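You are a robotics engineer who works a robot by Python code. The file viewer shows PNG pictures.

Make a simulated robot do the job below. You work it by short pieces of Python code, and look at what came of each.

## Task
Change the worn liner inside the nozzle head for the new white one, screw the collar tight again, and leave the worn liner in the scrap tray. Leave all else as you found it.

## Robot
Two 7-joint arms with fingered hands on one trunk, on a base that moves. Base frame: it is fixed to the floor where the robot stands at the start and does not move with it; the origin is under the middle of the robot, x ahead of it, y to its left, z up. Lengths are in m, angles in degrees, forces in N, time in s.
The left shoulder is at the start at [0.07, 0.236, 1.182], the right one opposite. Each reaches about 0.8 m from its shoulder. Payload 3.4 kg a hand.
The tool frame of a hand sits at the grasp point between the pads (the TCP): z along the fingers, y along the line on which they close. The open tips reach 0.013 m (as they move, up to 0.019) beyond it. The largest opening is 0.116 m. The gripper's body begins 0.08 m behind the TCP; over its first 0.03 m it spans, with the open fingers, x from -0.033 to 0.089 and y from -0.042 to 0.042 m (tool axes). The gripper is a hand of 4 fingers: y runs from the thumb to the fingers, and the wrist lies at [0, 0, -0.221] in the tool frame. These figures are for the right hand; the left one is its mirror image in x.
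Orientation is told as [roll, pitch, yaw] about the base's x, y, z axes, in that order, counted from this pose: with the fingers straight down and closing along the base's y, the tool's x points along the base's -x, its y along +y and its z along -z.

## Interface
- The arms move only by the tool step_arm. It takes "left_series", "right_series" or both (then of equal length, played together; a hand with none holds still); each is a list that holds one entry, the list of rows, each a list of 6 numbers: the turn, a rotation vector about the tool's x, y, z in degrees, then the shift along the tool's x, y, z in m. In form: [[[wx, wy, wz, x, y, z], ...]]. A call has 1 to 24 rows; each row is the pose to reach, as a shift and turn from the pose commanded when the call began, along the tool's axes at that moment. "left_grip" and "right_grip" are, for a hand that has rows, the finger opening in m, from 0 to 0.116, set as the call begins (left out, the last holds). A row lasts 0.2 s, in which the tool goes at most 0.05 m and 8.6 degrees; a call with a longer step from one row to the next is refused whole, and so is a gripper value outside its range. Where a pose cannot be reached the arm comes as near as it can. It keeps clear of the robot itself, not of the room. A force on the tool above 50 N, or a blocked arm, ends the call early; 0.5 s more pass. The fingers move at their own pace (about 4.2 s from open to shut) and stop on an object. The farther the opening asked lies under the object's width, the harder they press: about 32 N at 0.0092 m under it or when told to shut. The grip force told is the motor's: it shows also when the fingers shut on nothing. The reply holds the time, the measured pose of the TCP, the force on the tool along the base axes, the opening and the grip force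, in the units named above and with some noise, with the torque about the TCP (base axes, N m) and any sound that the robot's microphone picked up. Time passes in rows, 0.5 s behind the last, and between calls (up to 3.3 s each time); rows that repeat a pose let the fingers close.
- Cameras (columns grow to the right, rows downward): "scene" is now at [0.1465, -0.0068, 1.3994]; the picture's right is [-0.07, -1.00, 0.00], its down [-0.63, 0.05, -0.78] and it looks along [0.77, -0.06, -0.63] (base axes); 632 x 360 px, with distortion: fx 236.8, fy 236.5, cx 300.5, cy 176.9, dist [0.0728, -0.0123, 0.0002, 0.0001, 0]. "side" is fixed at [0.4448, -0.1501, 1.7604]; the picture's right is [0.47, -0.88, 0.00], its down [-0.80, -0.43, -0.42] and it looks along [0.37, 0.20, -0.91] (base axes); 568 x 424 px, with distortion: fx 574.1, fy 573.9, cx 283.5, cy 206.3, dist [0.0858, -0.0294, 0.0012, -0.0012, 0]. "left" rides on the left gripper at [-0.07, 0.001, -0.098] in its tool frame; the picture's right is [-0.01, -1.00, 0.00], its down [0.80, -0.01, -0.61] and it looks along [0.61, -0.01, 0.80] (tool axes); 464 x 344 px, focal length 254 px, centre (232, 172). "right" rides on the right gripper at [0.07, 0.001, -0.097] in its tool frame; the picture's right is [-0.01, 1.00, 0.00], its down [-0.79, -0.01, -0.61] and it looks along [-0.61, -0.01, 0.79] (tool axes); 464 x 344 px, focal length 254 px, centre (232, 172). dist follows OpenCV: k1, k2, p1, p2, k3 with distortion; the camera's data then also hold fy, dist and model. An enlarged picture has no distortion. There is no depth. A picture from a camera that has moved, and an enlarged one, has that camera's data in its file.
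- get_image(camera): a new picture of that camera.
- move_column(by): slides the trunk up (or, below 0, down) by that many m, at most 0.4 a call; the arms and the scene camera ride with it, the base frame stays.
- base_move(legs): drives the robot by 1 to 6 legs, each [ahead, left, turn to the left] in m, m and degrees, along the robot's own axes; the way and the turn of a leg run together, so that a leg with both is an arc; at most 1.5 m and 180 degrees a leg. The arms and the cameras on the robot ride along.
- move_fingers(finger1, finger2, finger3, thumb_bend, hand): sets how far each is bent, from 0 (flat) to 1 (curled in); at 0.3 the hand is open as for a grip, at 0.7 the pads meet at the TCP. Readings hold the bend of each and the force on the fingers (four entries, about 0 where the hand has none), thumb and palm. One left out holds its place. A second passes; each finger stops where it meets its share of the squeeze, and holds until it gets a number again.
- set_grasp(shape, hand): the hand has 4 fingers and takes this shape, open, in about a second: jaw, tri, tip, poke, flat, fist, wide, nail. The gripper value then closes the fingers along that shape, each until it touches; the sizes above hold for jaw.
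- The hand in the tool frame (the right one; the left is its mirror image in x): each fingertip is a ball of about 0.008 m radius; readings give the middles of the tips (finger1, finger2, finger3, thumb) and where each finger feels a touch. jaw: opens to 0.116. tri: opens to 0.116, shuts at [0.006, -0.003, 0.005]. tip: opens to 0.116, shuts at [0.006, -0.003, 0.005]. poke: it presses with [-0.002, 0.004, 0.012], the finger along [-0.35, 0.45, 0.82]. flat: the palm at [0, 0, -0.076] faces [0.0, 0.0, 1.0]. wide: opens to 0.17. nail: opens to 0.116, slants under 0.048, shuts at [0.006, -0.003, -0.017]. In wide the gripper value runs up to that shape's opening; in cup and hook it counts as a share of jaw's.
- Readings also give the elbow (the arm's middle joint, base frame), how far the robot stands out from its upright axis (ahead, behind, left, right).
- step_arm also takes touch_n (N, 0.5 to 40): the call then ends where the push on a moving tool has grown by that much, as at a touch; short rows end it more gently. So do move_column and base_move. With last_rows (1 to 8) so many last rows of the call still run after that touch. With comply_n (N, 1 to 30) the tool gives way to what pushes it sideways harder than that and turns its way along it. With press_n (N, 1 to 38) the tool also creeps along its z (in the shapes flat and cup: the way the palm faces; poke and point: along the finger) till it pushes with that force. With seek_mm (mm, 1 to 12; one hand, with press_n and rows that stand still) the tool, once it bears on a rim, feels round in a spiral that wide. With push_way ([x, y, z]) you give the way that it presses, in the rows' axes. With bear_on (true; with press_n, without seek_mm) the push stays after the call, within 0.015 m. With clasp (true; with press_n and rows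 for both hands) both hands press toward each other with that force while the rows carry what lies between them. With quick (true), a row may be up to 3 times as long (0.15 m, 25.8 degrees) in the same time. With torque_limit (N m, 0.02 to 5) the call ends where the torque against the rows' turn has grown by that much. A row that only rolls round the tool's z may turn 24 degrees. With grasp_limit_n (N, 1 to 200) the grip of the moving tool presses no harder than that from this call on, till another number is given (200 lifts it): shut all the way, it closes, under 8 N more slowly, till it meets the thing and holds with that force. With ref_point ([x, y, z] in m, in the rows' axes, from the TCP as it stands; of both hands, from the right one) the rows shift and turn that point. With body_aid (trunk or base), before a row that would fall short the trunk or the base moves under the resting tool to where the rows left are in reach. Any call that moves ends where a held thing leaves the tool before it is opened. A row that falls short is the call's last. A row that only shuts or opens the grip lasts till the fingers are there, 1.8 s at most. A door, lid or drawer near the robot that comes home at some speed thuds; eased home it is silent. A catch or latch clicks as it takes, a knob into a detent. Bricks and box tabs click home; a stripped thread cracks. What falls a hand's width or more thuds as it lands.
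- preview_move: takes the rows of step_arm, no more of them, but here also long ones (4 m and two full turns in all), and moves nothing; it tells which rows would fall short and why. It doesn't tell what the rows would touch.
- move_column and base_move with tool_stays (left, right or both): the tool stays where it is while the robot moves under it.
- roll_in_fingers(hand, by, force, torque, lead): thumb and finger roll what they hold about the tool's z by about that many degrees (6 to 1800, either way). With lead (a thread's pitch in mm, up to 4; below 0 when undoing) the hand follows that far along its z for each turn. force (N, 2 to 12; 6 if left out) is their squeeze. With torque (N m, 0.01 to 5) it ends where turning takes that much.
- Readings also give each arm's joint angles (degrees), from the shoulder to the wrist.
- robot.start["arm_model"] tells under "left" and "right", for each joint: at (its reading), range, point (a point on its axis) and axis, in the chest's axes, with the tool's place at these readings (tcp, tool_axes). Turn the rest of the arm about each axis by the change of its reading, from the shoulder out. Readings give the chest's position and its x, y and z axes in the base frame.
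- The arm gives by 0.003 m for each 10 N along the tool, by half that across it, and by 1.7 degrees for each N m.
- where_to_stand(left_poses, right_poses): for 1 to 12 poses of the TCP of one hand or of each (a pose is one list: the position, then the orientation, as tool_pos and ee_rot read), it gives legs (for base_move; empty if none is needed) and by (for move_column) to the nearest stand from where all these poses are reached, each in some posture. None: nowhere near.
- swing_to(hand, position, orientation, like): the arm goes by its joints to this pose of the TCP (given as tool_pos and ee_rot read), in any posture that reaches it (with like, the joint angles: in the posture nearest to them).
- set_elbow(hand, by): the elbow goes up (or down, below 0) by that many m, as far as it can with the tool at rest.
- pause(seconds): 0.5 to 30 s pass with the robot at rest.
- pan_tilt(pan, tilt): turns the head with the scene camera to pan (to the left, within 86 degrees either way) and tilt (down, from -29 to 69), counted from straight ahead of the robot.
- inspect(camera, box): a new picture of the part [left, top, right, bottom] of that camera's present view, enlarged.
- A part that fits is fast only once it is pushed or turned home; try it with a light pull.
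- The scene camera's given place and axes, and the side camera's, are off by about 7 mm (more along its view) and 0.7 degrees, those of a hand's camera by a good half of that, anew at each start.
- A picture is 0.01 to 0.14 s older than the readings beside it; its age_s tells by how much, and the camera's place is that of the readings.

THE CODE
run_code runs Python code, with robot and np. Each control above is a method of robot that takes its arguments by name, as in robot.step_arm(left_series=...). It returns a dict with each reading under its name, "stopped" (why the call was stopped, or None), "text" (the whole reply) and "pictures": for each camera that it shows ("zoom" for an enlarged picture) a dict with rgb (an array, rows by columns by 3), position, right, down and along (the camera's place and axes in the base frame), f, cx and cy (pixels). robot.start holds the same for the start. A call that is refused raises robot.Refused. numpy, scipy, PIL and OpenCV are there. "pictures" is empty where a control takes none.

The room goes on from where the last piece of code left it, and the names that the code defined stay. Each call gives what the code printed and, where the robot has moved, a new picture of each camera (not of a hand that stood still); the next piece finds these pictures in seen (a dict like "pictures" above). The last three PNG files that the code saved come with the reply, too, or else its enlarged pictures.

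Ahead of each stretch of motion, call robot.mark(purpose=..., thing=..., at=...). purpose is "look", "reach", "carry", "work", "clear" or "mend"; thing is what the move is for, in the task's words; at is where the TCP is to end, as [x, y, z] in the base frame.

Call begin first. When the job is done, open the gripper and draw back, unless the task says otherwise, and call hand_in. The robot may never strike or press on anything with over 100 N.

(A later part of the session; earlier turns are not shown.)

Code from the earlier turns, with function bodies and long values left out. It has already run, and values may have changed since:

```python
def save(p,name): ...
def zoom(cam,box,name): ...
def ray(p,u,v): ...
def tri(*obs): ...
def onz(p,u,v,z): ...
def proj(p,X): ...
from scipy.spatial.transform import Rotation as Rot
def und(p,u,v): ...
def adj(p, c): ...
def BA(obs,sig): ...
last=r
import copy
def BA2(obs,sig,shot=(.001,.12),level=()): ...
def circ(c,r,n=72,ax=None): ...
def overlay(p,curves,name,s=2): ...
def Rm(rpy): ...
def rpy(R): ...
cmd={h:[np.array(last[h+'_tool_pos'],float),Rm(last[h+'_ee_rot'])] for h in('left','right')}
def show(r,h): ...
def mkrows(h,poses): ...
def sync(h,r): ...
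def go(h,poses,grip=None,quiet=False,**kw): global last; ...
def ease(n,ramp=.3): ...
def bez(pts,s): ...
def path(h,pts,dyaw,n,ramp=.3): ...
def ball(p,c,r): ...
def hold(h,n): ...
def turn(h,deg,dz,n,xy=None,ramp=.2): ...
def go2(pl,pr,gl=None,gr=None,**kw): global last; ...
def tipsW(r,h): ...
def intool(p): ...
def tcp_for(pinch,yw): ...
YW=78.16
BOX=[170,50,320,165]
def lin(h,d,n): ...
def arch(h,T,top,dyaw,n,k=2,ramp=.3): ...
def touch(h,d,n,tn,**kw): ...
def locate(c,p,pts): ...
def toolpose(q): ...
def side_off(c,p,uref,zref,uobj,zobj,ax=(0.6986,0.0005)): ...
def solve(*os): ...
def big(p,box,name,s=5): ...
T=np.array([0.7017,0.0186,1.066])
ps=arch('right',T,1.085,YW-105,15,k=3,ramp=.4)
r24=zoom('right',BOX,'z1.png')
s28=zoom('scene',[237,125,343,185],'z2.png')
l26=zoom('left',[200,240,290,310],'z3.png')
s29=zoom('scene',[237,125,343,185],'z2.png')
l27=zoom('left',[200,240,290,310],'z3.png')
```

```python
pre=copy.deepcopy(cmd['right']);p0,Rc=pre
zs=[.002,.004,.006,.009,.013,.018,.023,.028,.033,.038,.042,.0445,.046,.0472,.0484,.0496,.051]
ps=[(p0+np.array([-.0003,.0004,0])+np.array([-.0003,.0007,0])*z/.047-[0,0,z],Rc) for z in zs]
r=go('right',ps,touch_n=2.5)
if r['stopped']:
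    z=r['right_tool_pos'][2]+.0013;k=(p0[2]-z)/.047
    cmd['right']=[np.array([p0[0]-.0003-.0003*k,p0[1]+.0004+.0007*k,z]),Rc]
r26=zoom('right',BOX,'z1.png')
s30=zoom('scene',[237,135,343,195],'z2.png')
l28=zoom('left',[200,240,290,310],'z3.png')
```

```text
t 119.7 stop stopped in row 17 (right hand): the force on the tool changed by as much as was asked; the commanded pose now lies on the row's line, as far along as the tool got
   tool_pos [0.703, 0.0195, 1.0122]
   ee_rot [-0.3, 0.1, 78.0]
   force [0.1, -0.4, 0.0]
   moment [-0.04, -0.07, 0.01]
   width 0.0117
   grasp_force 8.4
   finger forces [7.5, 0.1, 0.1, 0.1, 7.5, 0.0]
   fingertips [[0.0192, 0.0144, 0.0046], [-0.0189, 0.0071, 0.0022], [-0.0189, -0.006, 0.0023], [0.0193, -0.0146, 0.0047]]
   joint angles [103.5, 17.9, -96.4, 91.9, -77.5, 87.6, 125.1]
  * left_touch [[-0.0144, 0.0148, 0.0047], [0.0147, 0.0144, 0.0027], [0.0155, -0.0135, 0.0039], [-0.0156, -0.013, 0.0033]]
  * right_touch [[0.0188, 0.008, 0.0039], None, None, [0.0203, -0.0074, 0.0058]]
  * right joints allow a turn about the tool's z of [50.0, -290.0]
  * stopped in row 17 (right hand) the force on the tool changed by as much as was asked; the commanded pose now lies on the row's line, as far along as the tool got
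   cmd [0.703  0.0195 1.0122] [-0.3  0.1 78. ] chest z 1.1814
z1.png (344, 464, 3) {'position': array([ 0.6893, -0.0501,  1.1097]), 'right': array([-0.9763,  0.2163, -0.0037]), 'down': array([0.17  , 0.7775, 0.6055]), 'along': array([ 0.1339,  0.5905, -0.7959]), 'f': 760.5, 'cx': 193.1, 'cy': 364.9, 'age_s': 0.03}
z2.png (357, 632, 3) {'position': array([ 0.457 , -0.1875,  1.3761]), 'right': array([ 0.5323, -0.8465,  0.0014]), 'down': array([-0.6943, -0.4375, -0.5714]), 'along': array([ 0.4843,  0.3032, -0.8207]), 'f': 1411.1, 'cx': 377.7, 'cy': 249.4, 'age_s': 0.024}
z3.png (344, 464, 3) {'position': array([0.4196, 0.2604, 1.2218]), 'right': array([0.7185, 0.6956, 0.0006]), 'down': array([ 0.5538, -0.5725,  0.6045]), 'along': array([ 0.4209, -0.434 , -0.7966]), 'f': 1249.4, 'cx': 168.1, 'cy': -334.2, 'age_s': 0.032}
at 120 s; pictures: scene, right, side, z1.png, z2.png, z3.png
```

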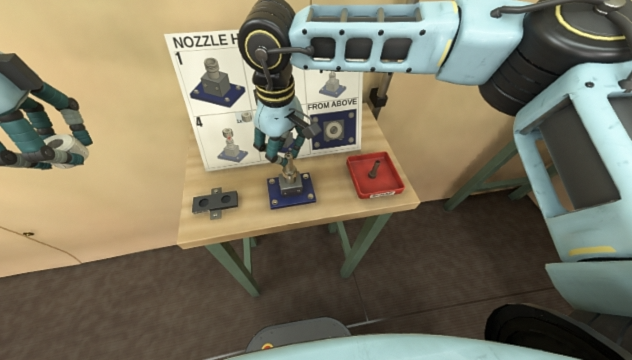

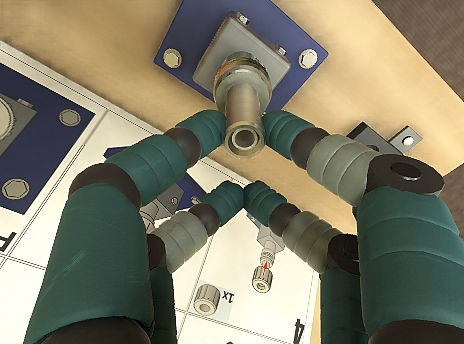

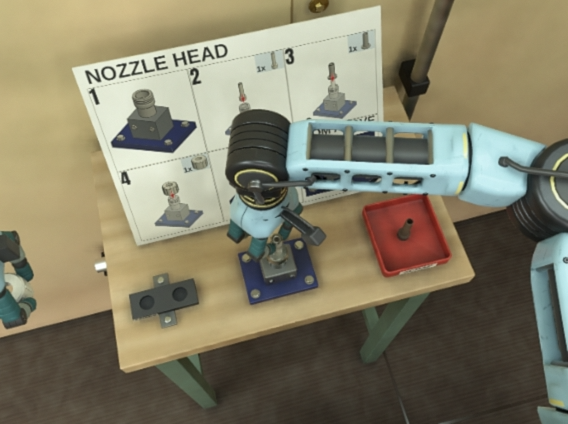

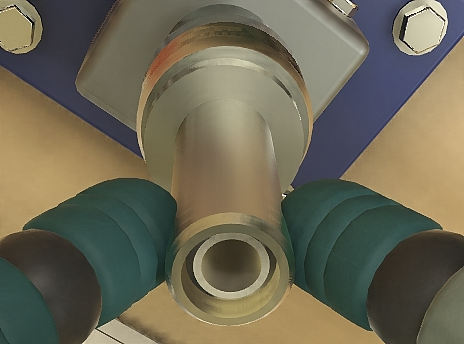

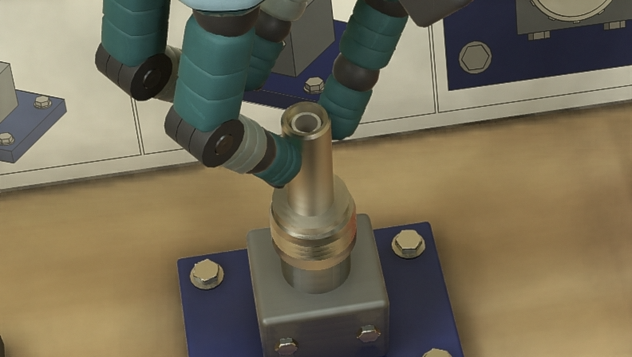

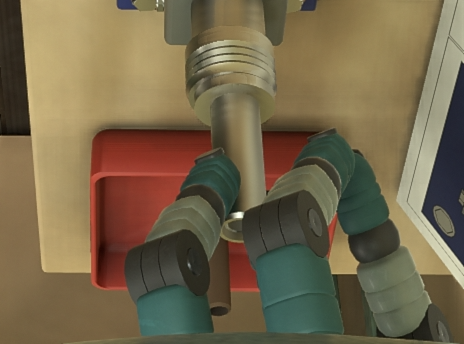

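```python
r=go('right',lin('right',[-.0006,-.0006,0],1),quiet=True)
RP=np.array([0.880,-0.213,1.125])
robot.mark(purpose='clear',thing='sleeve',at=RP.tolist())
r=go('right',hold('right',3),grip=0.028,quiet=True)
S=cmd['right'][0]
def yawed(h,pts,dyaw,n,ramp=.3,mix=.6):
    S=cmd[h][0];s=ease(n,ramp);P=bez([S]+list(pts),s);y0=rpy(cmd[h][1])[2]
    fr=np.linalg.norm(P[:,:2]-S[:2],axis=1)/np.linalg.norm(P[-1,:2]-S[:2])
    return [(P[i],Rm([0,0,y0+dyaw*fr[i]])) for i in range(n)]
pr=yawed('right',[[S[0],S[1],1.08],[S[0],S[1],1.11],RP],132-YW,15);pr+=[pr[-1]]*6
T=np.array([0.7004,-0.0008,1.046])
pl=hold('left',3)+yawed('left',[[T[0],T[1],1.11],T],84,18,.3)
print([round(float(np.linalg.norm((a[0]-b[0])[:2])),3) for a,b in zip(pl,pr)])
print(np.array([[*a[0],*b[0]] for a,b in zip(pl,pr)]))
pv=robot.preview_move(left_series=[mkrows('left',pl)],right_series=[mkrows('right',pr)])['text'];print(pv)
if 'every row is in reach' in pv:
    robot.mark(purpose='carry',thing='collar (back onto the nozzle head)',at=[0.7004,-0.0008,0.986])
    r=go2(pl,pr,gr=0.06)
    r27=zoom('right',[195,225,300,305],'z1.png')
    s31=zoom('scene',[237,135,343,195],'z2.png')
    l29=zoom('left',[130,70,350,260],'z3.png')
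```

```text
[0.301, 0.301, 0.303, 0.31, 0.328, 0.347, 0.361, 0.372, 0.378, 0.384, 0.39, 0.389, 0.381, 0.366, 0.344, 0.32, 0.3, 0.287, 0.28, 0.278, 0.278]
[[ 0.469   0.209   1.125   0.7016  0.0176  1.0172]
 [ 0.469   0.209   1.125   0.7017  0.0175  1.0283]
 [ 0.469   0.209   1.125   0.7027  0.0162  1.0466]
 [ 0.4708  0.2073  1.1249  0.7089  0.0082  1.0701]
 [ 0.4763  0.2024  1.1245  0.7247 -0.0122  1.0891]
 [ 0.4854  0.1941  1.1239  0.7438 -0.037   1.1001]
 [ 0.4982  0.1825  1.1228  0.7637 -0.0627  1.1071]
 [ 0.5146  0.1676  1.1214  0.7838 -0.0886  1.1122]
 [ 0.534   0.1501  1.1193  0.804  -0.1147  1.116 ]
 [ 0.5537  0.1322  1.1169  0.8242 -0.1409  1.1191]
 [ 0.5733  0.1145  1.114   0.8439 -0.1664  1.1215]
 [ 0.5928  0.0967  1.1105  0.8597 -0.1868  1.1232]
 [ 0.6123  0.079   1.1063  0.871  -0.2013  1.1242]
 [ 0.6317  0.0615  1.1012  0.8777 -0.2101  1.1248]
 [ 0.6509  0.0441  1.0947  0.88   -0.213   1.125 ]
 [ 0.6693  0.0274  1.0863  0.88   -0.213   1.125 ]
 [ 0.684   0.014   1.0766  0.88   -0.213   1.125 ]
 [ 0.694   0.005   1.0659  0.88   -0.213   1.125 ]
 [ 0.699   0.0005  1.0556  0.88   -0.213   1.125 ]
 [ 0.7003 -0.0007  1.0485  0.88   -0.213   1.125 ]
 [ 0.7004 -0.0008  1.046   0.88   -0.213   1.125 ]]
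every row is in reach
left fingertips at the last pose, as now bent (base frame): [[0.695, -0.024, 1.041], [0.726, -0.002, 1.042], [0.705, 0.026, 1.041], [0.675, 0.003, 1.042]]
right fingertips at the last pose, as now bent (base frame): [[0.878, -0.242, 1.118], [0.853, -0.213, 1.118], [0.885, -0.184, 1.118], [0.911, -0.213, 1.118]]
t 126.9 stop None
   tool_pos [0.7024, -0.0004, 1.0462]
   ee_rot [0.0, 0.2, -142.4]
   force [0.2, -0.4, 0.1]
   moment [0.0, 0.0, 0.01]
   width 0.0233
   grasp_force 18.1
   finger forces [16.0, 16.2, 17.3, 0.1, 15.4, 0.0]
   fingertips [[-0.0186, 0.0166, 0.0043], [0.0198, 0.0181, 0.0032], [0.0194, -0.0173, 0.0036], [-0.0192, -0.0175, 0.0039]]
   joint angles [105.9, 12.1, -92.8, 88.3, -74.8, 90.9, 163.5]
  * left_touch [[-0.0145, 0.0139, 0.004], [0.0161, 0.0143, 0.0035], [0.0154, -0.0138, 0.0048], [-0.0157, -0.0129, 0.0044]]
  * left joints allow a turn about the tool's z of [330.0, -10.0]
  * right joints allow a turn about the tool's z of [130.0, -210.0]
   cmd [ 0.7004 -0.0008  1.046 ] [   0.     0.  -142.3] chest z 1.1816
t 126.9 stop None
   tool_pos [0.8833, -0.2132, 1.124]
   ee_rot [0.0, 0.0, 132.0]
   force [0.2, 0.0, -0.5]
   moment [0.02, -0.01, 0.04]
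   width 0.0595
   grasp_force 0.1
   finger forces [0.0, 0.1, 0.0, 0.1, 0.0, 0.0]
   fingertips [[0.0189, 0.038, 0.0046], [-0.0193, 0.0382, 0.0055], [-0.0194, -0.0361, 0.0049], [0.0193, -0.0375, 0.0053]]
   joint angles [109.4, 63.8, -84.1, 102.8, -76.0, 110.6, 40.2]
  * left_touch [[-0.0145, 0.0139, 0.004], [0.0161, 0.0143, 0.0035], [0.0154, -0.0138, 0.0048], [-0.0157, -0.0129, 0.0044]]
  * left joints allow a turn about the tool's z of [330.0, -10.0]
  * right joints allow a turn about the tool's z of [130.0, -210.0]
   cmd [ 0.88  -0.213  1.125] [  0.   0. 132.] chest z 1.1816
z1.png (344, 464, 3) {'position': array([ 0.9283, -0.2667,  1.2211]), 'right': array([-0.7498, -0.6616, -0.0004]), 'down': array([-0.5268,  0.5966,  0.6054]), 'along': array([-0.4004,  0.4542, -0.7959]), 'f': 1093.2, 'cx': 165.4, 'cy': -227.9, 'age_s': 0.048}
z2.png (357, 632, 3) {'position': array([ 0.4591, -0.1897,  1.3758]), 'right': array([ 0.5323, -0.8465, -0.0008]), 'down': array([-0.6952, -0.4366, -0.5711]), 'along': array([ 0.4831,  0.3045, -0.8209]), 'f': 1411.1, 'cx': 377.7, 'cy': 249.4, 'age_s': 0.042}
z3.png (344, 464, 3) {'position': array([ 0.6459, -0.0434,  1.1434]), 'right': array([-0.6172,  0.7868, -0.0002]), 'down': array([0.6238, 0.4895, 0.6093]), 'along': array([ 0.4795,  0.3759, -0.793 ]), 'f': 460.3, 'cx': 217.5, 'cy': 184.7, 'age_s': 0.05}
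at 127 s; pictures: scene, right, left, side, z1.png, z2.png, z3.png
```

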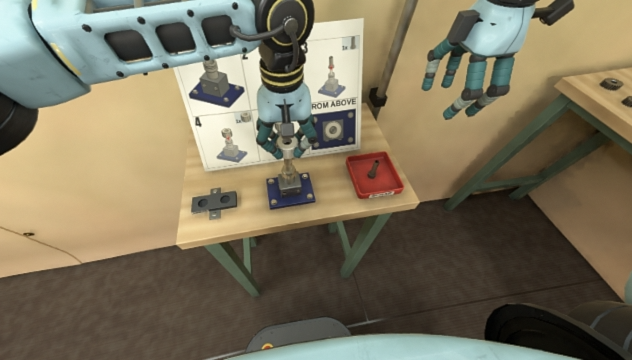

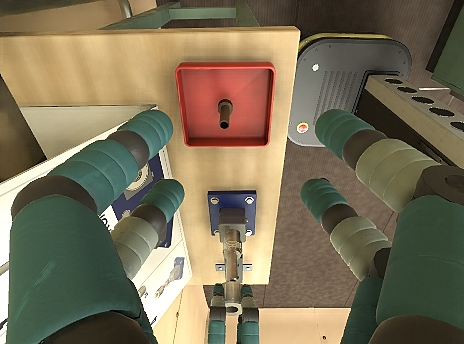

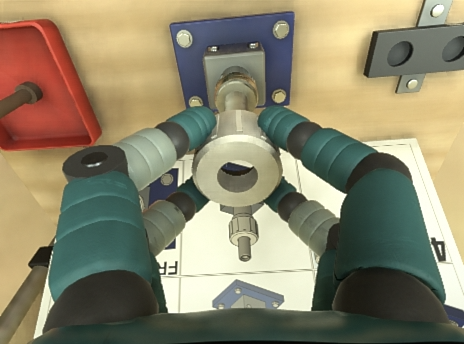

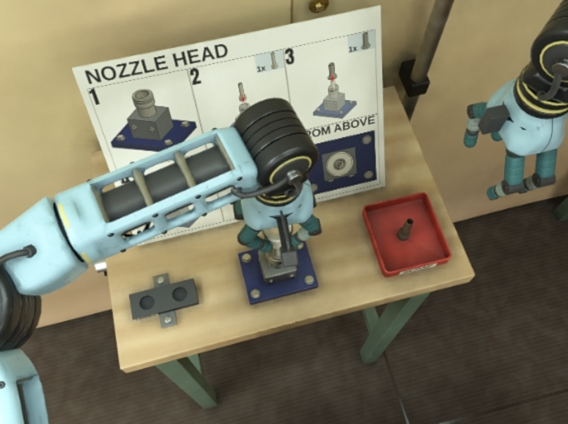

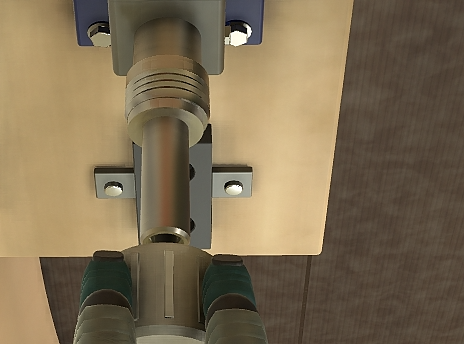

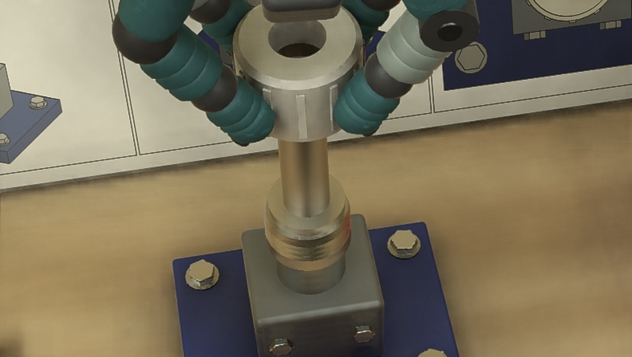

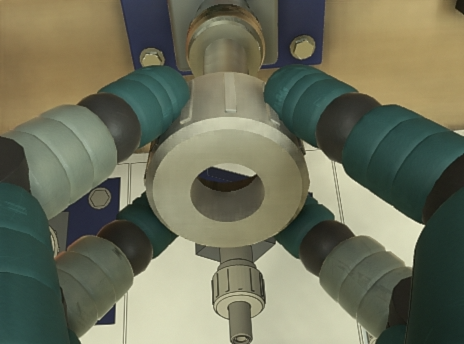

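```python
r28=zoom('right',[194,262,272,320],'z1.png')
big(s31,[225,0,375,170],'z2.png',4)
x=solve(side_off('right',r27,165.5,1.015,168.5,1.04),side_off('scene',s31,304,1.0,297.5,1.054),side_off('left',l29,226,.99,227.5,1.054))
x=solve(side_off('right',r27,167.5,.965,168.5,1.04),side_off('scene',s31,308.3,.965,297.5,1.054),side_off('left',l29,226,.965,227.5,1.054))
```

```text
z1.png (344, 464, 3) {'position': array([ 0.9283, -0.2667,  1.2211]), 'right': array([-0.7498, -0.6616, -0.0004]), 'down': array([-0.5268,  0.5966,  0.6054]), 'along': array([-0.4004,  0.4542, -0.7959]), 'f': 1507.9, 'cx': 226.1, 'cy': -533.8, 'age_s': 0.048}
offset mm [-0.3026 -1.4502] px [ 3.8  1.9 -4.8] res [-0.1  1.4  1.1]
offset mm [ 0.0534 -1.5317] px [ 3.2  2.2 -6.3] res [-0.2  1.8  1.5]
at 127 s; pictures: z1.png, z2.png
```

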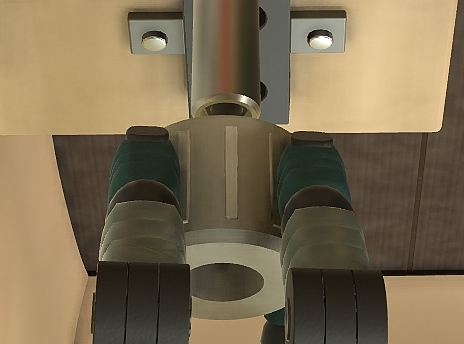

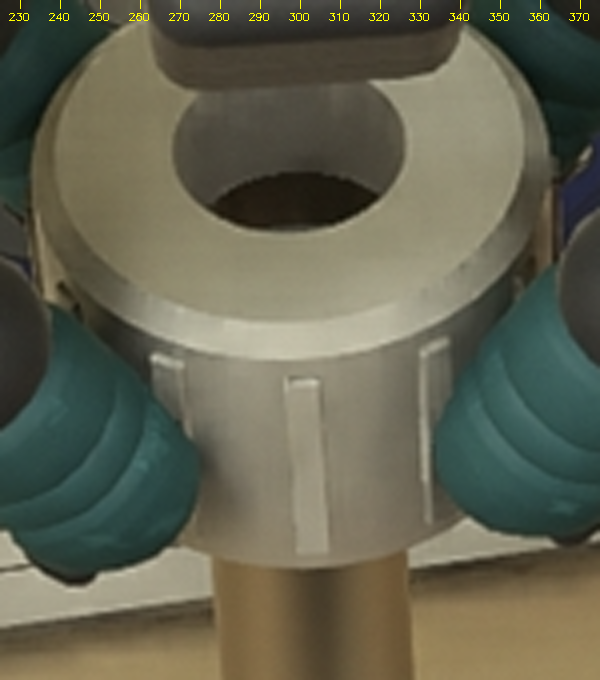

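```python
r=go('left',path('left',[cmd['left'][0]+[-.0006,.001,-.024]],0,6),touch_n=4)
r29=zoom('right',[194,250,272,308],'z1.png')
s32=zoom('scene',[237,135,343,195],'z2.png')
l30=zoom('left',[170,110,300,210],'z3.png')
```

```text
t 129.4 stop None
   tool_pos [0.7008, 0.0012, 1.022]
   ee_rot [-0.1, 0.1, -142.4]
   force [0.2, 0.6, -0.9]
   moment [-0.01, -0.03, 0.03]
   width 0.0233
   grasp_force 17.7
   finger forces [16.0, 16.0, 17.4, 0.0, 15.5, 0.0]
   fingertips [[-0.0186, 0.0166, 0.0043], [0.0198, 0.0181, 0.0032], [0.0194, -0.0173, 0.0036], [-0.0192, -0.0175, 0.0039]]
   joint angles [103.8, 12.6, -94.6, 89.8, -76.7, 88.6, 164.0]
  * left_touch [[-0.015, 0.0134, 0.0046], [0.0153, 0.014, 0.003], [0.0148, -0.0136, 0.0041], [-0.0164, -0.0131, 0.0041]]
  * left joints allow a turn about the tool's z of [330.0, -10.0]
   cmd [0.6998 0.0002 1.022 ] [   0.     0.  -142.3] chest z 1.1816
z1.png (344, 464, 3) {'position': array([ 0.9283, -0.2667,  1.2211]), 'right': array([-0.7498, -0.6616, -0.0002]), 'down': array([-0.5267,  0.5965,  0.6056]), 'along': array([-0.4006,  0.4542, -0.7957]), 'f': 1507.9, 'cx': 226.1, 'cy': -462.6, 'age_s': 0.036}
z2.png (357, 632, 3) {'position': array([ 0.4591, -0.1896,  1.3758]), 'right': array([ 0.5323, -0.8465, -0.0008]), 'down': array([-0.6952, -0.4367, -0.571 ]), 'along': array([ 0.4831,  0.3045, -0.8209]), 'f': 1411.1, 'cx': 377.7, 'cy': 249.4, 'age_s': 0.03}
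z3.png (344, 464, 3) {'position': array([ 0.6459, -0.0406,  1.1188]), 'right': array([-0.6162,  0.7876,  0.0014]), 'down': array([0.6255, 0.4882, 0.6086]), 'along': array([ 0.4787,  0.3759, -0.7934]), 'f': 874.6, 'cx': 221.7, 'cy': 213.3, 'age_s': 0.038}
at 129 s; pictures: scene, left, side, z1.png, z2.png, z3.png
```

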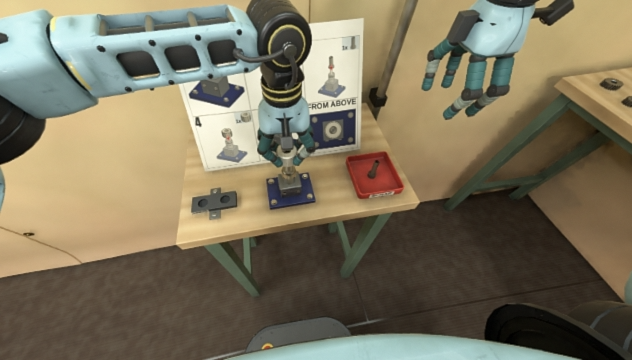

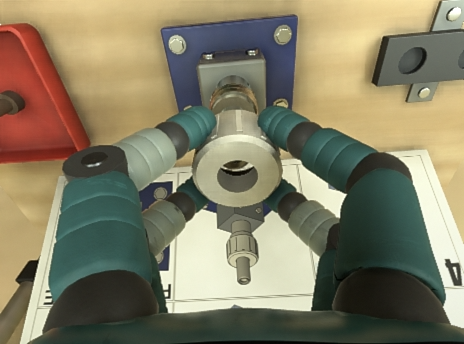

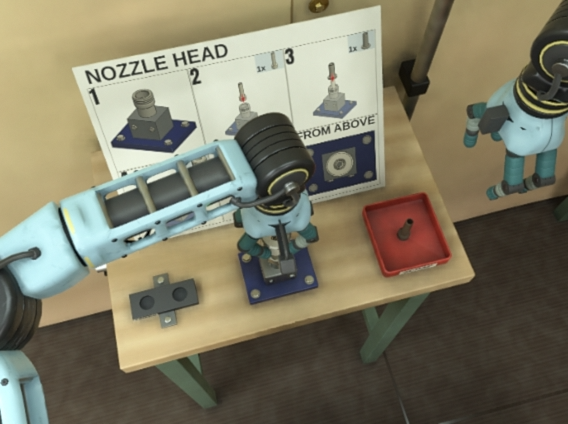

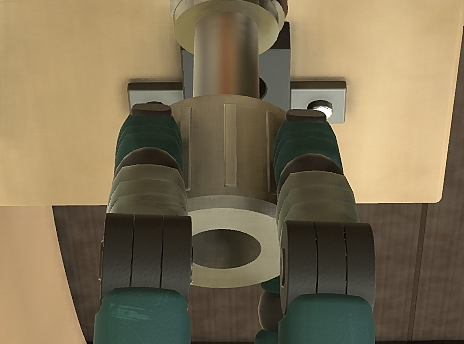

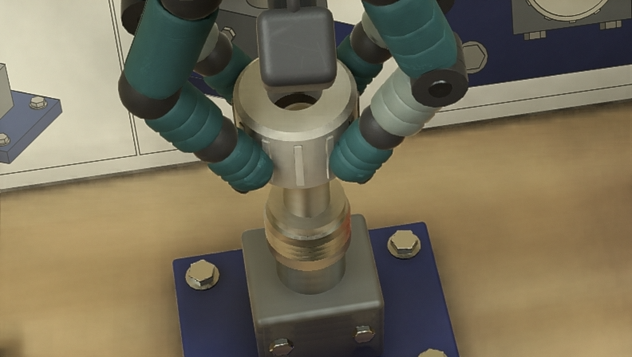

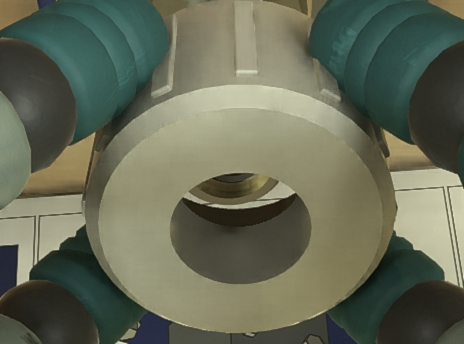

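```python
p0,Rc=copy.deepcopy(cmd['left'])
zs=[.001,.003,.005,.007,.010,.014,.019,.024,.028,.031,.033,.0345,.036,.0375,.039,.0405]
d=np.array([.0002,-.0009,0])
ps=[(p0+d-[0,0,z],Rc) for z in zs]
r=go('left',ps,touch_n=3.5)
if r['stopped']:
    cmd['left']=[np.array([p0[0]+d[0],p0[1]+d[1],r['left_tool_pos'][2]]),Rc]
r30=zoom('right',[194,235,272,293],'z1.png')
s33=zoom('scene',[237,135,343,195],'z2.png')
l31=zoom('left',[130,70,350,260],'z3.png')
```

```text
t 133.0 stop stopped in row 16 (left hand): the force on the tool changed by as much as was asked; the commanded pose now lies on the row's line, as far along as the tool got
   tool_pos [0.7008, 0.0005, 0.9848]
   ee_rot [-0.2, 0.1, -142.4]
   force [1.6, -2.4, -0.2]
   moment [-0.07, -0.02, 0.0]
   width 0.0229
   grasp_force 17.7
   finger forces [18.7, 15.9, 19.4, 0.0, 16.6, 0.1]
   fingertips [[-0.019, 0.0178, 0.0037], [0.0198, 0.0181, 0.0032], [0.0186, -0.0167, 0.0028], [-0.0192, -0.0175, 0.0039]]
   joint angles [100.7, 12.7, -97.2, 91.1, -79.7, 85.0, 164.7]
  * left_touch [[-0.0154, 0.0136, 0.0041], [0.0151, 0.0132, 0.0034], [0.0147, -0.0147, 0.003], [-0.0155, -0.0132, 0.0034]]
  * left joints allow a turn about the tool's z of [330.0, -10.0]
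  * stopped in row 16 (left hand) the force on the tool changed by as much as was asked; the commanded pose now lies on the row's line, as far along as the tool got
   cmd [0.7008 0.0005 0.9848] [  -0.2    0.1 -142.4] chest z 1.1814
z1.png (344, 464, 3) {'position': array([ 0.9286, -0.2671,  1.2209]), 'right': array([-0.7499, -0.6615, -0.0001]), 'down': array([-0.5264,  0.5965,  0.6058]), 'along': array([-0.4008,  0.4544, -0.7955]), 'f': 1507.9, 'cx': 226.1, 'cy': -373.7, 'age_s': 0.033}
z2.png (357, 632, 3) {'position': array([ 0.4595, -0.1905,  1.3758]), 'right': array([ 0.5323, -0.8466, -0.0014]), 'down': array([-0.6954, -0.4362, -0.5711]), 'along': array([ 0.4829,  0.305 , -0.8209]), 'f': 1411.1, 'cx': 377.7, 'cy': 249.4, 'age_s': 0.028}
z3.png (344, 464, 3) {'position': array([ 0.6455, -0.0423,  1.0825]), 'right': array([-0.6176,  0.7864,  0.    ]), 'down': array([0.6256, 0.4912, 0.6061]), 'along': array([ 0.4767,  0.3744, -0.7954]), 'f': 460.3, 'cx': 217.5, 'cy': 184.7, 'age_s': 0.036}
at 133 s; pictures: scene, left, side, z1.png, z2.png, z3.png
```

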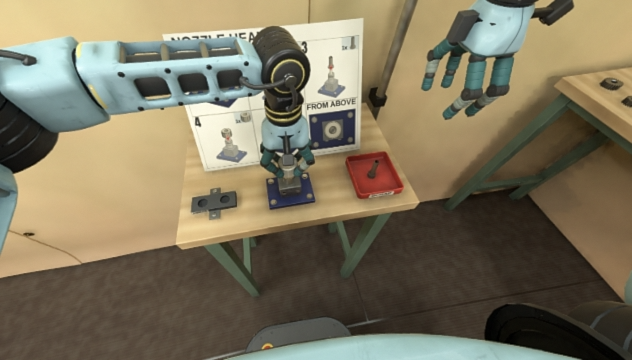

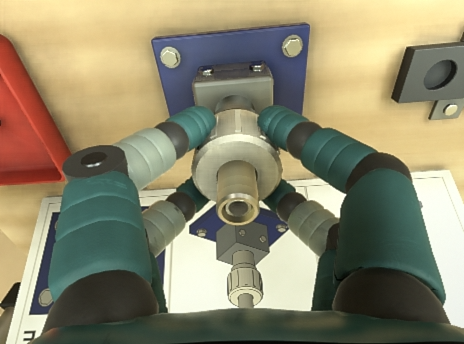

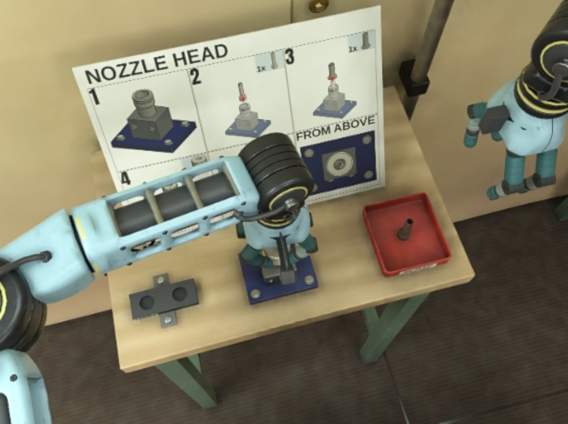

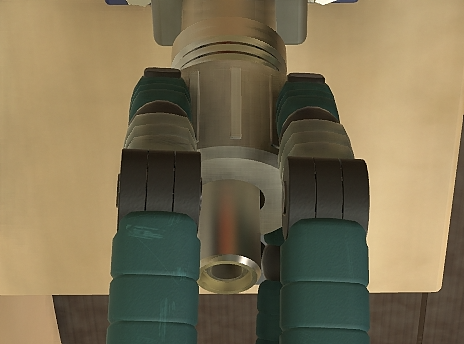

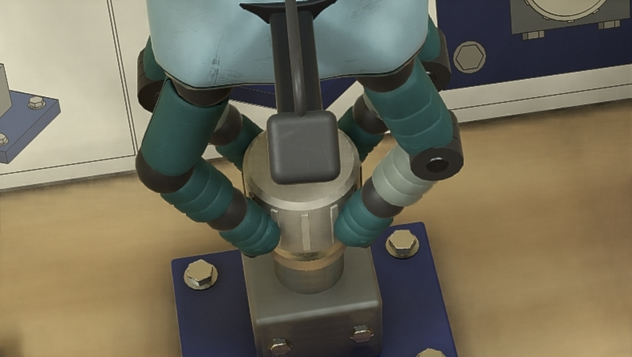

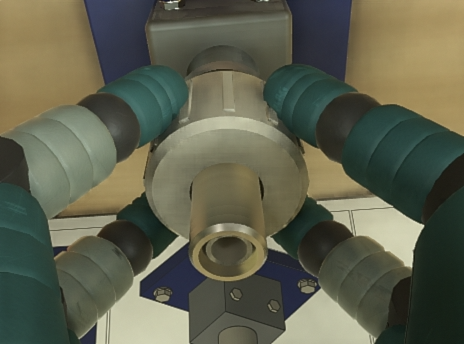

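```python
robot.mark(purpose='work',thing='collar (screw tight)',at=[0.7003,-0.001,0.978])
CX=(cmd['left'][0][0]+.0002,cmd['left'][0][1]-.0004)
r=go('left',hold('left',1)+turn('left',-326,0,19,xy=CX,ramp=.25),press_n=4,torque_limit=0.35)
done=326
r31=zoom('right',[194,235,272,293],'z1.png')
s34=zoom('scene',[237,135,343,195],'z2.png')
l32=zoom('left',[130,70,350,260],'z3.png')
```

```text
t 137.6 stop None
   tool_pos [0.6982, 0.0009, 0.9811]
   ee_rot [0.0, -0.1, -108.6]
   force [1.3, -2.9, 3.1]
   moment [-0.03, 0.03, 0.03]
   width 0.0229
   grasp_force 17.2
   finger forces [18.0, 16.2, 18.1, 0.1, 17.8, 0.1]
   fingertips [[-0.019, 0.0178, 0.0037], [0.0186, 0.0168, 0.0025], [0.0186, -0.0167, 0.0028], [-0.0192, -0.0175, 0.0039]]
   joint angles [92.2, 13.2, -88.4, 91.1, -87.9, 91.9, -160.8]
  * left_touch [[-0.0153, 0.014, 0.0041], [0.0146, 0.0134, 0.0032], [0.0147, -0.0142, 0.0025], [-0.0167, -0.0119, 0.0033]]
  * left joints allow a turn about the tool's z of [10.0, -330.0]
   cmd [ 0.7002 -0.0011  0.9848] [   0.     0.  -108.3] chest z 1.1815
z1.png (344, 464, 3) {'position': array([ 0.9292, -0.2667,  1.2213]), 'right': array([-0.7501, -0.6614, -0.0004]), 'down': array([-0.5263,  0.5964,  0.606 ]), 'along': array([-0.4005,  0.4547, -0.7955]), 'f': 1507.9, 'cx': 226.1, 'cy': -373.7, 'age_s': 0.051}
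z2.png (357, 632, 3) {'position': array([ 0.459 , -0.1908,  1.3759]), 'right': array([ 0.5323, -0.8465, -0.0015]), 'down': array([-0.6951, -0.4361, -0.5715]), 'along': array([ 0.4831,  0.3052, -0.8206]), 'f': 1411.1, 'cx': 377.7, 'cy': 249.4, 'age_s': 0.045}
z3.png (344, 464, 3) {'position': array([ 0.677 , -0.0656,  1.0802]), 'right': array([-0.9507,  0.3099, -0.0006]), 'down': array([0.2464, 0.7569, 0.6053]), 'along': array([ 0.188 ,  0.5754, -0.7959]), 'f': 460.3, 'cx': 217.5, 'cy': 184.7, 'age_s': 0.053}
at 138 s; pictures: scene, left, side, z1.png, z2.png, z3.png
```

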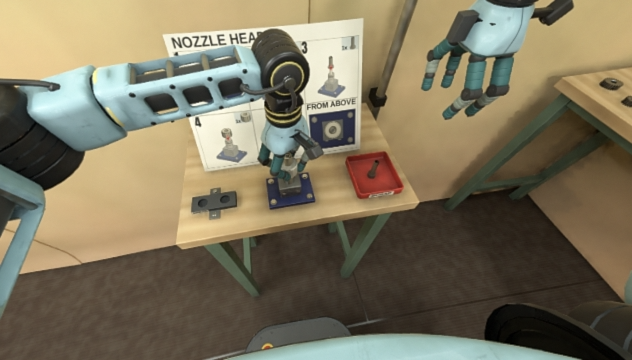

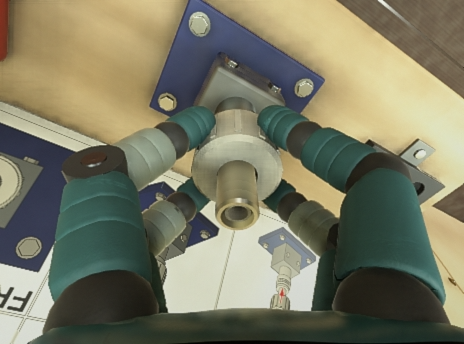

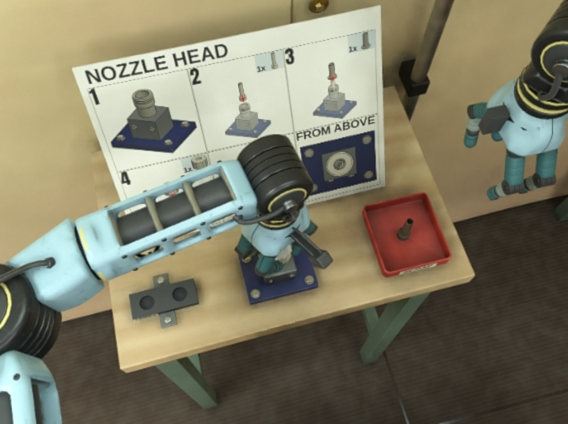

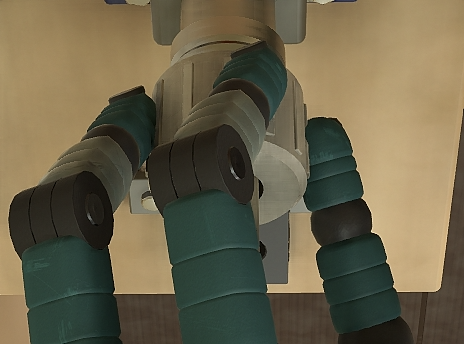

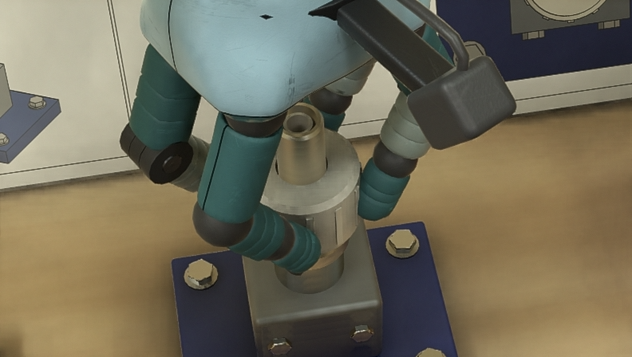

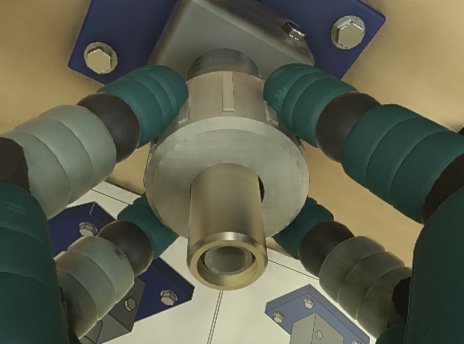

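```python
cmd['left'][0][2]=0.9812
r=go('left',hold('left',3)+turn('left',326,0.0012,17,xy=(0.7003,-0.0012),ramp=.18),grip=0.036)
l33=zoom('left',[130,70,350,260],'z1.png')
if not r['stopped']:
    r=go('left',hold('left',4)+turn('left',-326,-0.0025,17,ramp=.18),grip=0.018,grasp_limit_n=18,torque_limit=0.35)
    done+=326
l34=zoom('left',[130,70,350,260],'z2.png')
s35=zoom('scene',[237,135,343,195],'z3.png')
```

```text
t 143.6 stop None
   tool_pos [0.7001, 0.0006, 0.984]
   ee_rot [-0.6, 0.1, -142.5]
   force [0.6, 0.0, 0.0]
   moment [-0.03, -0.02, 0.03]
   width 0.0348
   grasp_force 0.1
   finger forces [0.0, 0.0, 0.0, 0.0, 0.0, 0.0]
   fingertips [[-0.0191, 0.0253, 0.0057], [0.0182, 0.0259, 0.0051], [0.019, -0.0263, 0.005], [-0.018, -0.026, 0.0055]]
   joint angles [97.5, 12.8, -93.8, 91.1, -83.1, 88.0, 165.3]
  * left joints allow a turn about the tool's z of [330.0, -10.0]
   cmd [ 0.7003 -0.0012  0.9824] [   0.     0.  -142.3] chest z 1.18
z1.png (344, 464, 3) {'position': array([ 0.6445, -0.0419,  1.0798]), 'right': array([-0.6164,  0.7874,  0.0094]), 'down': array([0.6288, 0.485 , 0.6077]), 'along': array([ 0.4739,  0.3805, -0.7941]), 'f': 460.3, 'cx': 217.5, 'cy': 184.7, 'age_s': 0.039}
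t 148.9 stop None
   tool_pos [0.6992, -0.0001, 0.9788]
   ee_rot [-0.4, -0.1, -108.6]
   force [-1.3, -5.3, 0.5]
   moment [-0.01, -0.01, 0.06]
   width 0.0229
   grasp_force 17.3
   finger forces [17.4, 14.3, 15.0, 0.1, 16.2, 0.0]
   fingertips [[-0.0192, 0.0168, 0.004], [0.018, 0.0179, 0.0035], [0.0188, -0.0178, 0.0037], [-0.0192, -0.017, 0.0044]]
   joint angles [91.2, 12.8, -87.8, 90.6, -88.6, 92.7, -160.9]
  * left_touch [[-0.0152, 0.0138, 0.0039], [0.0154, 0.0147, 0.0036], [0.0148, -0.0139, 0.0042], [-0.0149, -0.0132, 0.0034]]
  * left joints allow a turn about the tool's z of [10.0, -330.0]
   cmd [ 0.7003 -0.0012  0.9799] [   0.     0.  -108.3] chest z 1.1802
z2.png (344, 464, 3) {'position': array([ 0.678 , -0.0663,  1.0759]), 'right': array([-0.9502,  0.3113,  0.0076]), 'down': array([0.2523, 0.7555, 0.6045]), 'along': array([ 0.1824,  0.5764, -0.7965]), 'f': 460.3, 'cx': 217.5, 'cy': 184.7, 'age_s': 0.021}
z3.png (357, 632, 3) {'position': array([ 0.459 , -0.1912,  1.3744]), 'right': array([ 0.5324, -0.8465, -0.0018]), 'down': array([-0.6951, -0.436 , -0.5716]), 'along': array([ 0.4831,  0.3055, -0.8205]), 'f': 1411.1, 'cx': 377.7, 'cy': 249.4, 'age_s': 0.046}
at 149 s; pictures: scene, left, side, z1.png, z2.png, z3.png
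```

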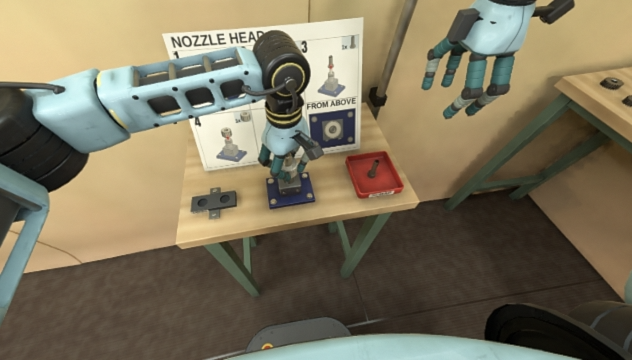

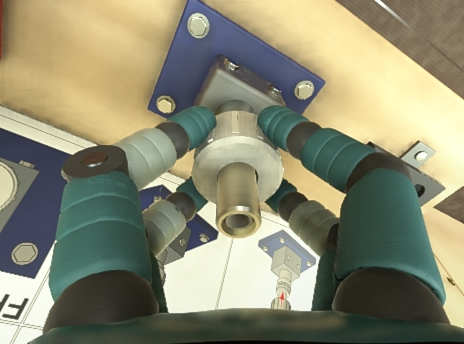

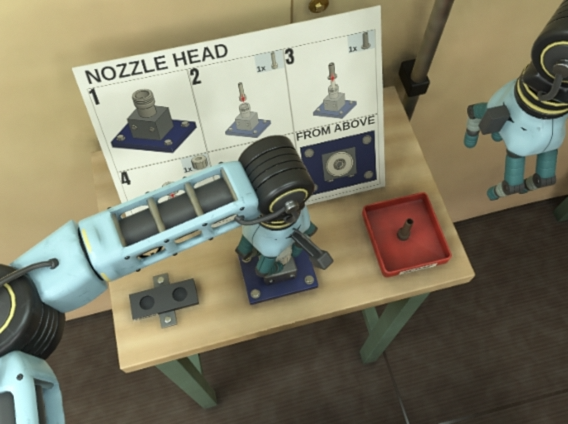

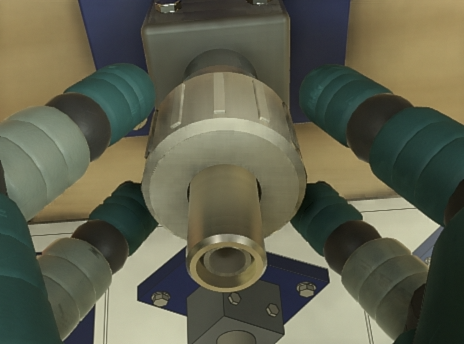

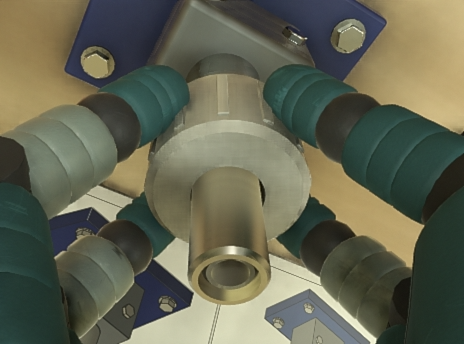

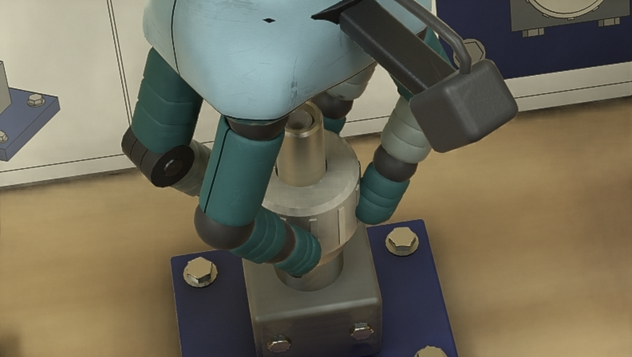

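```python
cmd['left'][1]=Rm([-0.35,0,-108.3])
p0=cmd['left'][0];s=ease(17,.18);d=np.array([-.0001,-.0004,.0008])
ps=[(p0,Rm([0,0,-108.3]))]*3+[(p0+d*k,Rm([0,0,-108.3+328*k])) for k in s]
r=go('left',ps,grip=0.036)
l35=zoom('left',[130,70,350,260],'z1.png')
if not r['stopped']:
    st=np.cumsum([6,16,23,23,23,23,23,23,23,23,23,23,20,16,12,9,7,6,5,5]);print(st)
    p0,Rc=cmd['left']
    ps=hold('left',4)+[(p0-[0,0,.0026*a/330],Rot.from_euler('z',-a,degrees=True).as_matrix()@Rc) for a in st]
    r=go('left',ps,grip=0.018,grasp_limit_n=18,torque_limit=0.4)
l36=zoom('left',[130,70,350,260],'z2.png')
s36=zoom('scene',[237,135,343,195],'z3.png')
```

```text
t 154.3 stop None
   tool_pos [0.7001, 0.001, 0.9804]
   ee_rot [-0.2, 0.3, -140.6]
   force [-0.3, -0.5, -0.9]
   moment [0.02, -0.03, 0.01]
   width 0.0378
   grasp_force 0.1
   finger forces [0.0, 0.1, 0.0, 0.0, 0.0, 0.0]
   fingertips [[-0.0185, 0.0262, 0.0037], [0.0186, 0.0257, 0.0032], [0.0199, -0.0257, 0.0039], [-0.0176, -0.0252, 0.0043]]
   joint angles [93.0, 13.1, -89.7, 91.3, -87.5, 90.8, 167.4]
  * left joints allow a turn about the tool's z of [340.0, 0.0]
   cmd [ 0.7002 -0.0016  0.9807] [   0.     0.  -140.3] chest z 1.1836
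z1.png (344, 464, 3) {'position': array([ 0.6455, -0.0442,  1.0778]), 'right': array([-0.6412,  0.7674,  0.001 ]), 'down': array([0.6078, 0.5071, 0.6111]), 'along': array([ 0.4684,  0.3925, -0.7916]), 'f': 460.3, 'cx': 217.5, 'cy': 184.7, 'age_s': 0.025}
[  6  22  45  68  91 114 137 160 183 206 229 252 272 288 300 309 316 322
 327 332]
t 160.6 stop None
   tool_pos [0.7007, 0.0013, 0.9756]
   ee_rot [-0.1, 0.2, -112.3]
   force [0.7, -4.1, 0.3]
   moment [0.01, 0.02, 0.02]
   width 0.0261
   grasp_force 18.4
   finger forces [15.3, 10.1, 12.8, 0.1, 11.7, 0.0]
   fingertips [[-0.0191, 0.0185, 0.0043], [0.0184, 0.0174, 0.0034], [0.0187, -0.0165, 0.0031], [-0.0188, -0.0191, 0.0028]]
   joint angles [90.5, 13.1, -87.6, 91.2, -89.8, 92.5, -164.4]
  * left_touch [[-0.0147, 0.0152, 0.0042], [0.0138, 0.013, 0.0031], [0.015, -0.0132, 0.0029], [-0.0151, -0.015, 0.0028]]
  * left joints allow a turn about the tool's z of [0.0, -340.0]
   cmd [ 0.7002 -0.0016  0.9781] [   0.     0.  -112.3] chest z 1.1821
z2.png (344, 464, 3) {'position': array([ 0.6737, -0.0645,  1.0745]), 'right': array([-0.9284,  0.3717,  0.0019]), 'down': array([0.2961, 0.7365, 0.6082]), 'along': array([ 0.2246,  0.5652, -0.7938]), 'f': 460.3, 'cx': 217.5, 'cy': 184.7, 'age_s': 0.02}
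z3.png (357, 632, 3) {'position': array([ 0.4599, -0.1903,  1.3768]), 'right': array([ 0.5322, -0.8466, -0.0014]), 'down': array([-0.6956, -0.4363, -0.5708]), 'along': array([ 0.4826,  0.3048, -0.8211]), 'f': 1411.1, 'cx': 377.7, 'cy': 249.4, 'age_s': 0.046}
at 161 s; pictures: scene, left, side, z1.png, z2.png, z3.png
```

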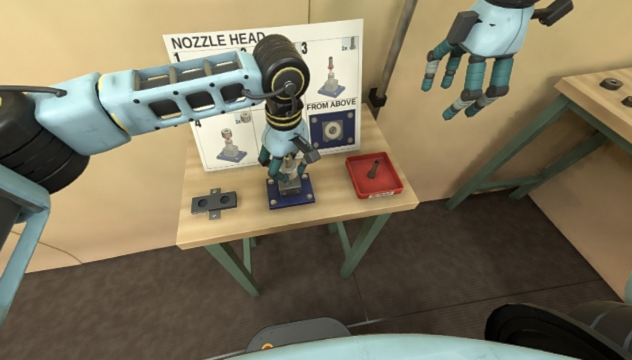

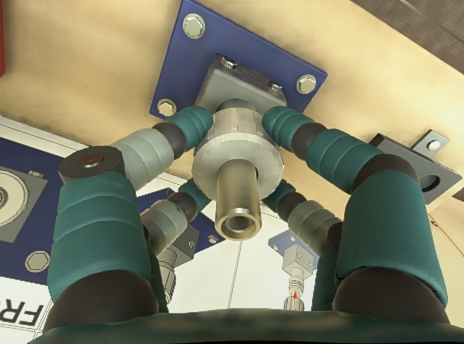

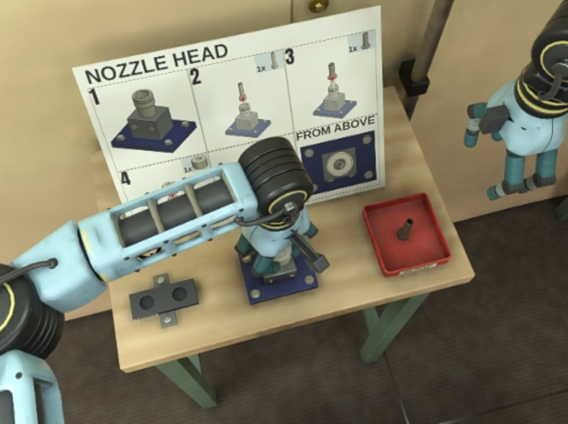

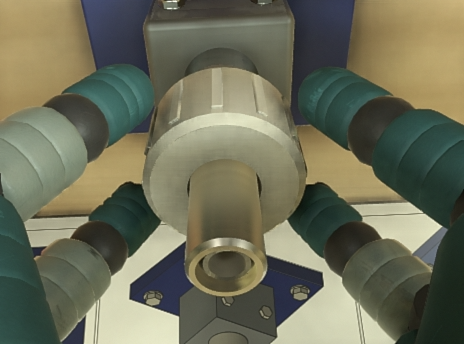

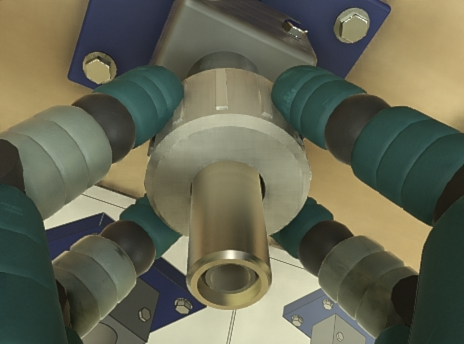

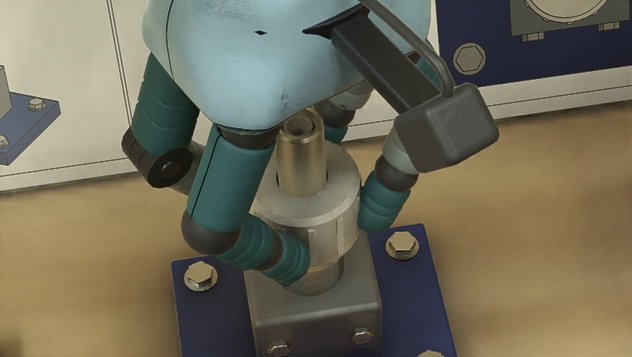

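```python
done=984
r=go('left',hold('left',3)+turn('left',125,-0.0003,8,xy=(0.7002,-0.0020),ramp=.25),grip=0.036)
l37=zoom('left',[130,70,350,260],'z1.png')
def tighten(st,tl,pre_rows=0,**kw):
    p0,Rc=copy.deepcopy(cmd['left']);y0=last['left_ee_rot'][2]
    ps=hold('left',pre_rows)+[(p0-[0,0,.0025*a/360],Rot.from_euler('z',-a,degrees=True).as_matrix()@Rc) for a in st]
    r=go('left',ps,torque_limit=tl,**kw)
    a=(y0-r['left_ee_rot'][2]+180)%360-180
    if r['stopped']: cmd['left']=[p0-[0,0,.0025*a/360],Rot.from_euler('z',-a,degrees=True).as_matrix()@Rc]
    print('turned',a);return r,a
r,a=tighten(np.arange(1,21)*2.0,0.3,4,grip=0.017,grasp_limit_n=18);done+=a
l38=zoom('left',[130,70,350,260],'z2.png')
```

```text
t 164.7 stop None
   tool_pos [0.6999, 0.002, 0.9788]
   ee_rot [-0.2, -0.1, 12.6]
   force [0.5, 0.4, -1.0]
   moment [0.05, -0.03, -0.02]
   width 0.0343
   grasp_force 0.1
   finger forces [0.0, 0.1, 0.1, 0.0, 0.0, 0.1]
   fingertips [[-0.0193, 0.026, 0.0042], [0.0189, 0.0263, 0.0051], [0.019, -0.026, 0.0057], [-0.0191, -0.0257, 0.005]]
   joint angles [90.4, 13.3, -87.3, 91.4, -89.8, 92.5, -39.5]
  * left joints allow a turn about the tool's z of [130.0, -210.0]
   cmd [ 0.7002 -0.002   0.9778] [ 0.   0.  12.7] chest z 1.1835
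z1.png (344, 464, 3) {'position': array([0.767 , 0.018 , 1.0756]), 'right': array([ 0.2268, -0.9739,  0.0007]), 'down': array([-0.7757, -0.1802,  0.6049]), 'along': array([-0.589 , -0.1377, -0.7963]), 'f': 460.3, 'cx': 217.5, 'cy': 184.7, 'age_s': 0.039}
t 170.8 stop None
   tool_pos [0.7008, -0.0007, 0.976]
   ee_rot [0.4, -0.1, -27.1]
   force [-2.3, -1.4, 1.3]
   moment [-0.05, 0.04, 0.06]
   width 0.0222
   grasp_force 17.8
   finger forces [11.0, 12.5, 13.4, 0.0, 13.8, 0.1]
   fingertips [[-0.0186, 0.0169, 0.0038], [0.0191, 0.0179, 0.004], [0.0197, -0.0179, 0.0043], [-0.0198, -0.0167, 0.0041]]
   joint angles [90.3, 12.9, -87.5, 91.1, -90.2, 92.4, -79.2]
  * left_touch [[-0.0146, 0.013, 0.0039], [0.0152, 0.014, 0.0041], [0.015, -0.0151, 0.0045], [-0.0168, -0.0133, 0.0039]]
  * left joints allow a turn about the tool's z of [90.0, -250.0]
   cmd [ 0.7002 -0.002   0.9775] [  0.    0.  -27.3] chest z 1.1827
turned 39.69999999999999
z2.png (344, 464, 3) {'position': array([ 0.7614, -0.0319,  1.0741]), 'right': array([-0.4494, -0.8933, -0.0064]), 'down': array([-0.7124,  0.354 ,  0.606 ]), 'along': array([-0.539 ,  0.2768, -0.7955]), 'f': 460.3, 'cx': 217.5, 'cy': 184.7, 'age_s': 0.035}
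at 171 s; pictures: scene, left, side, z1.png, z2.png
```

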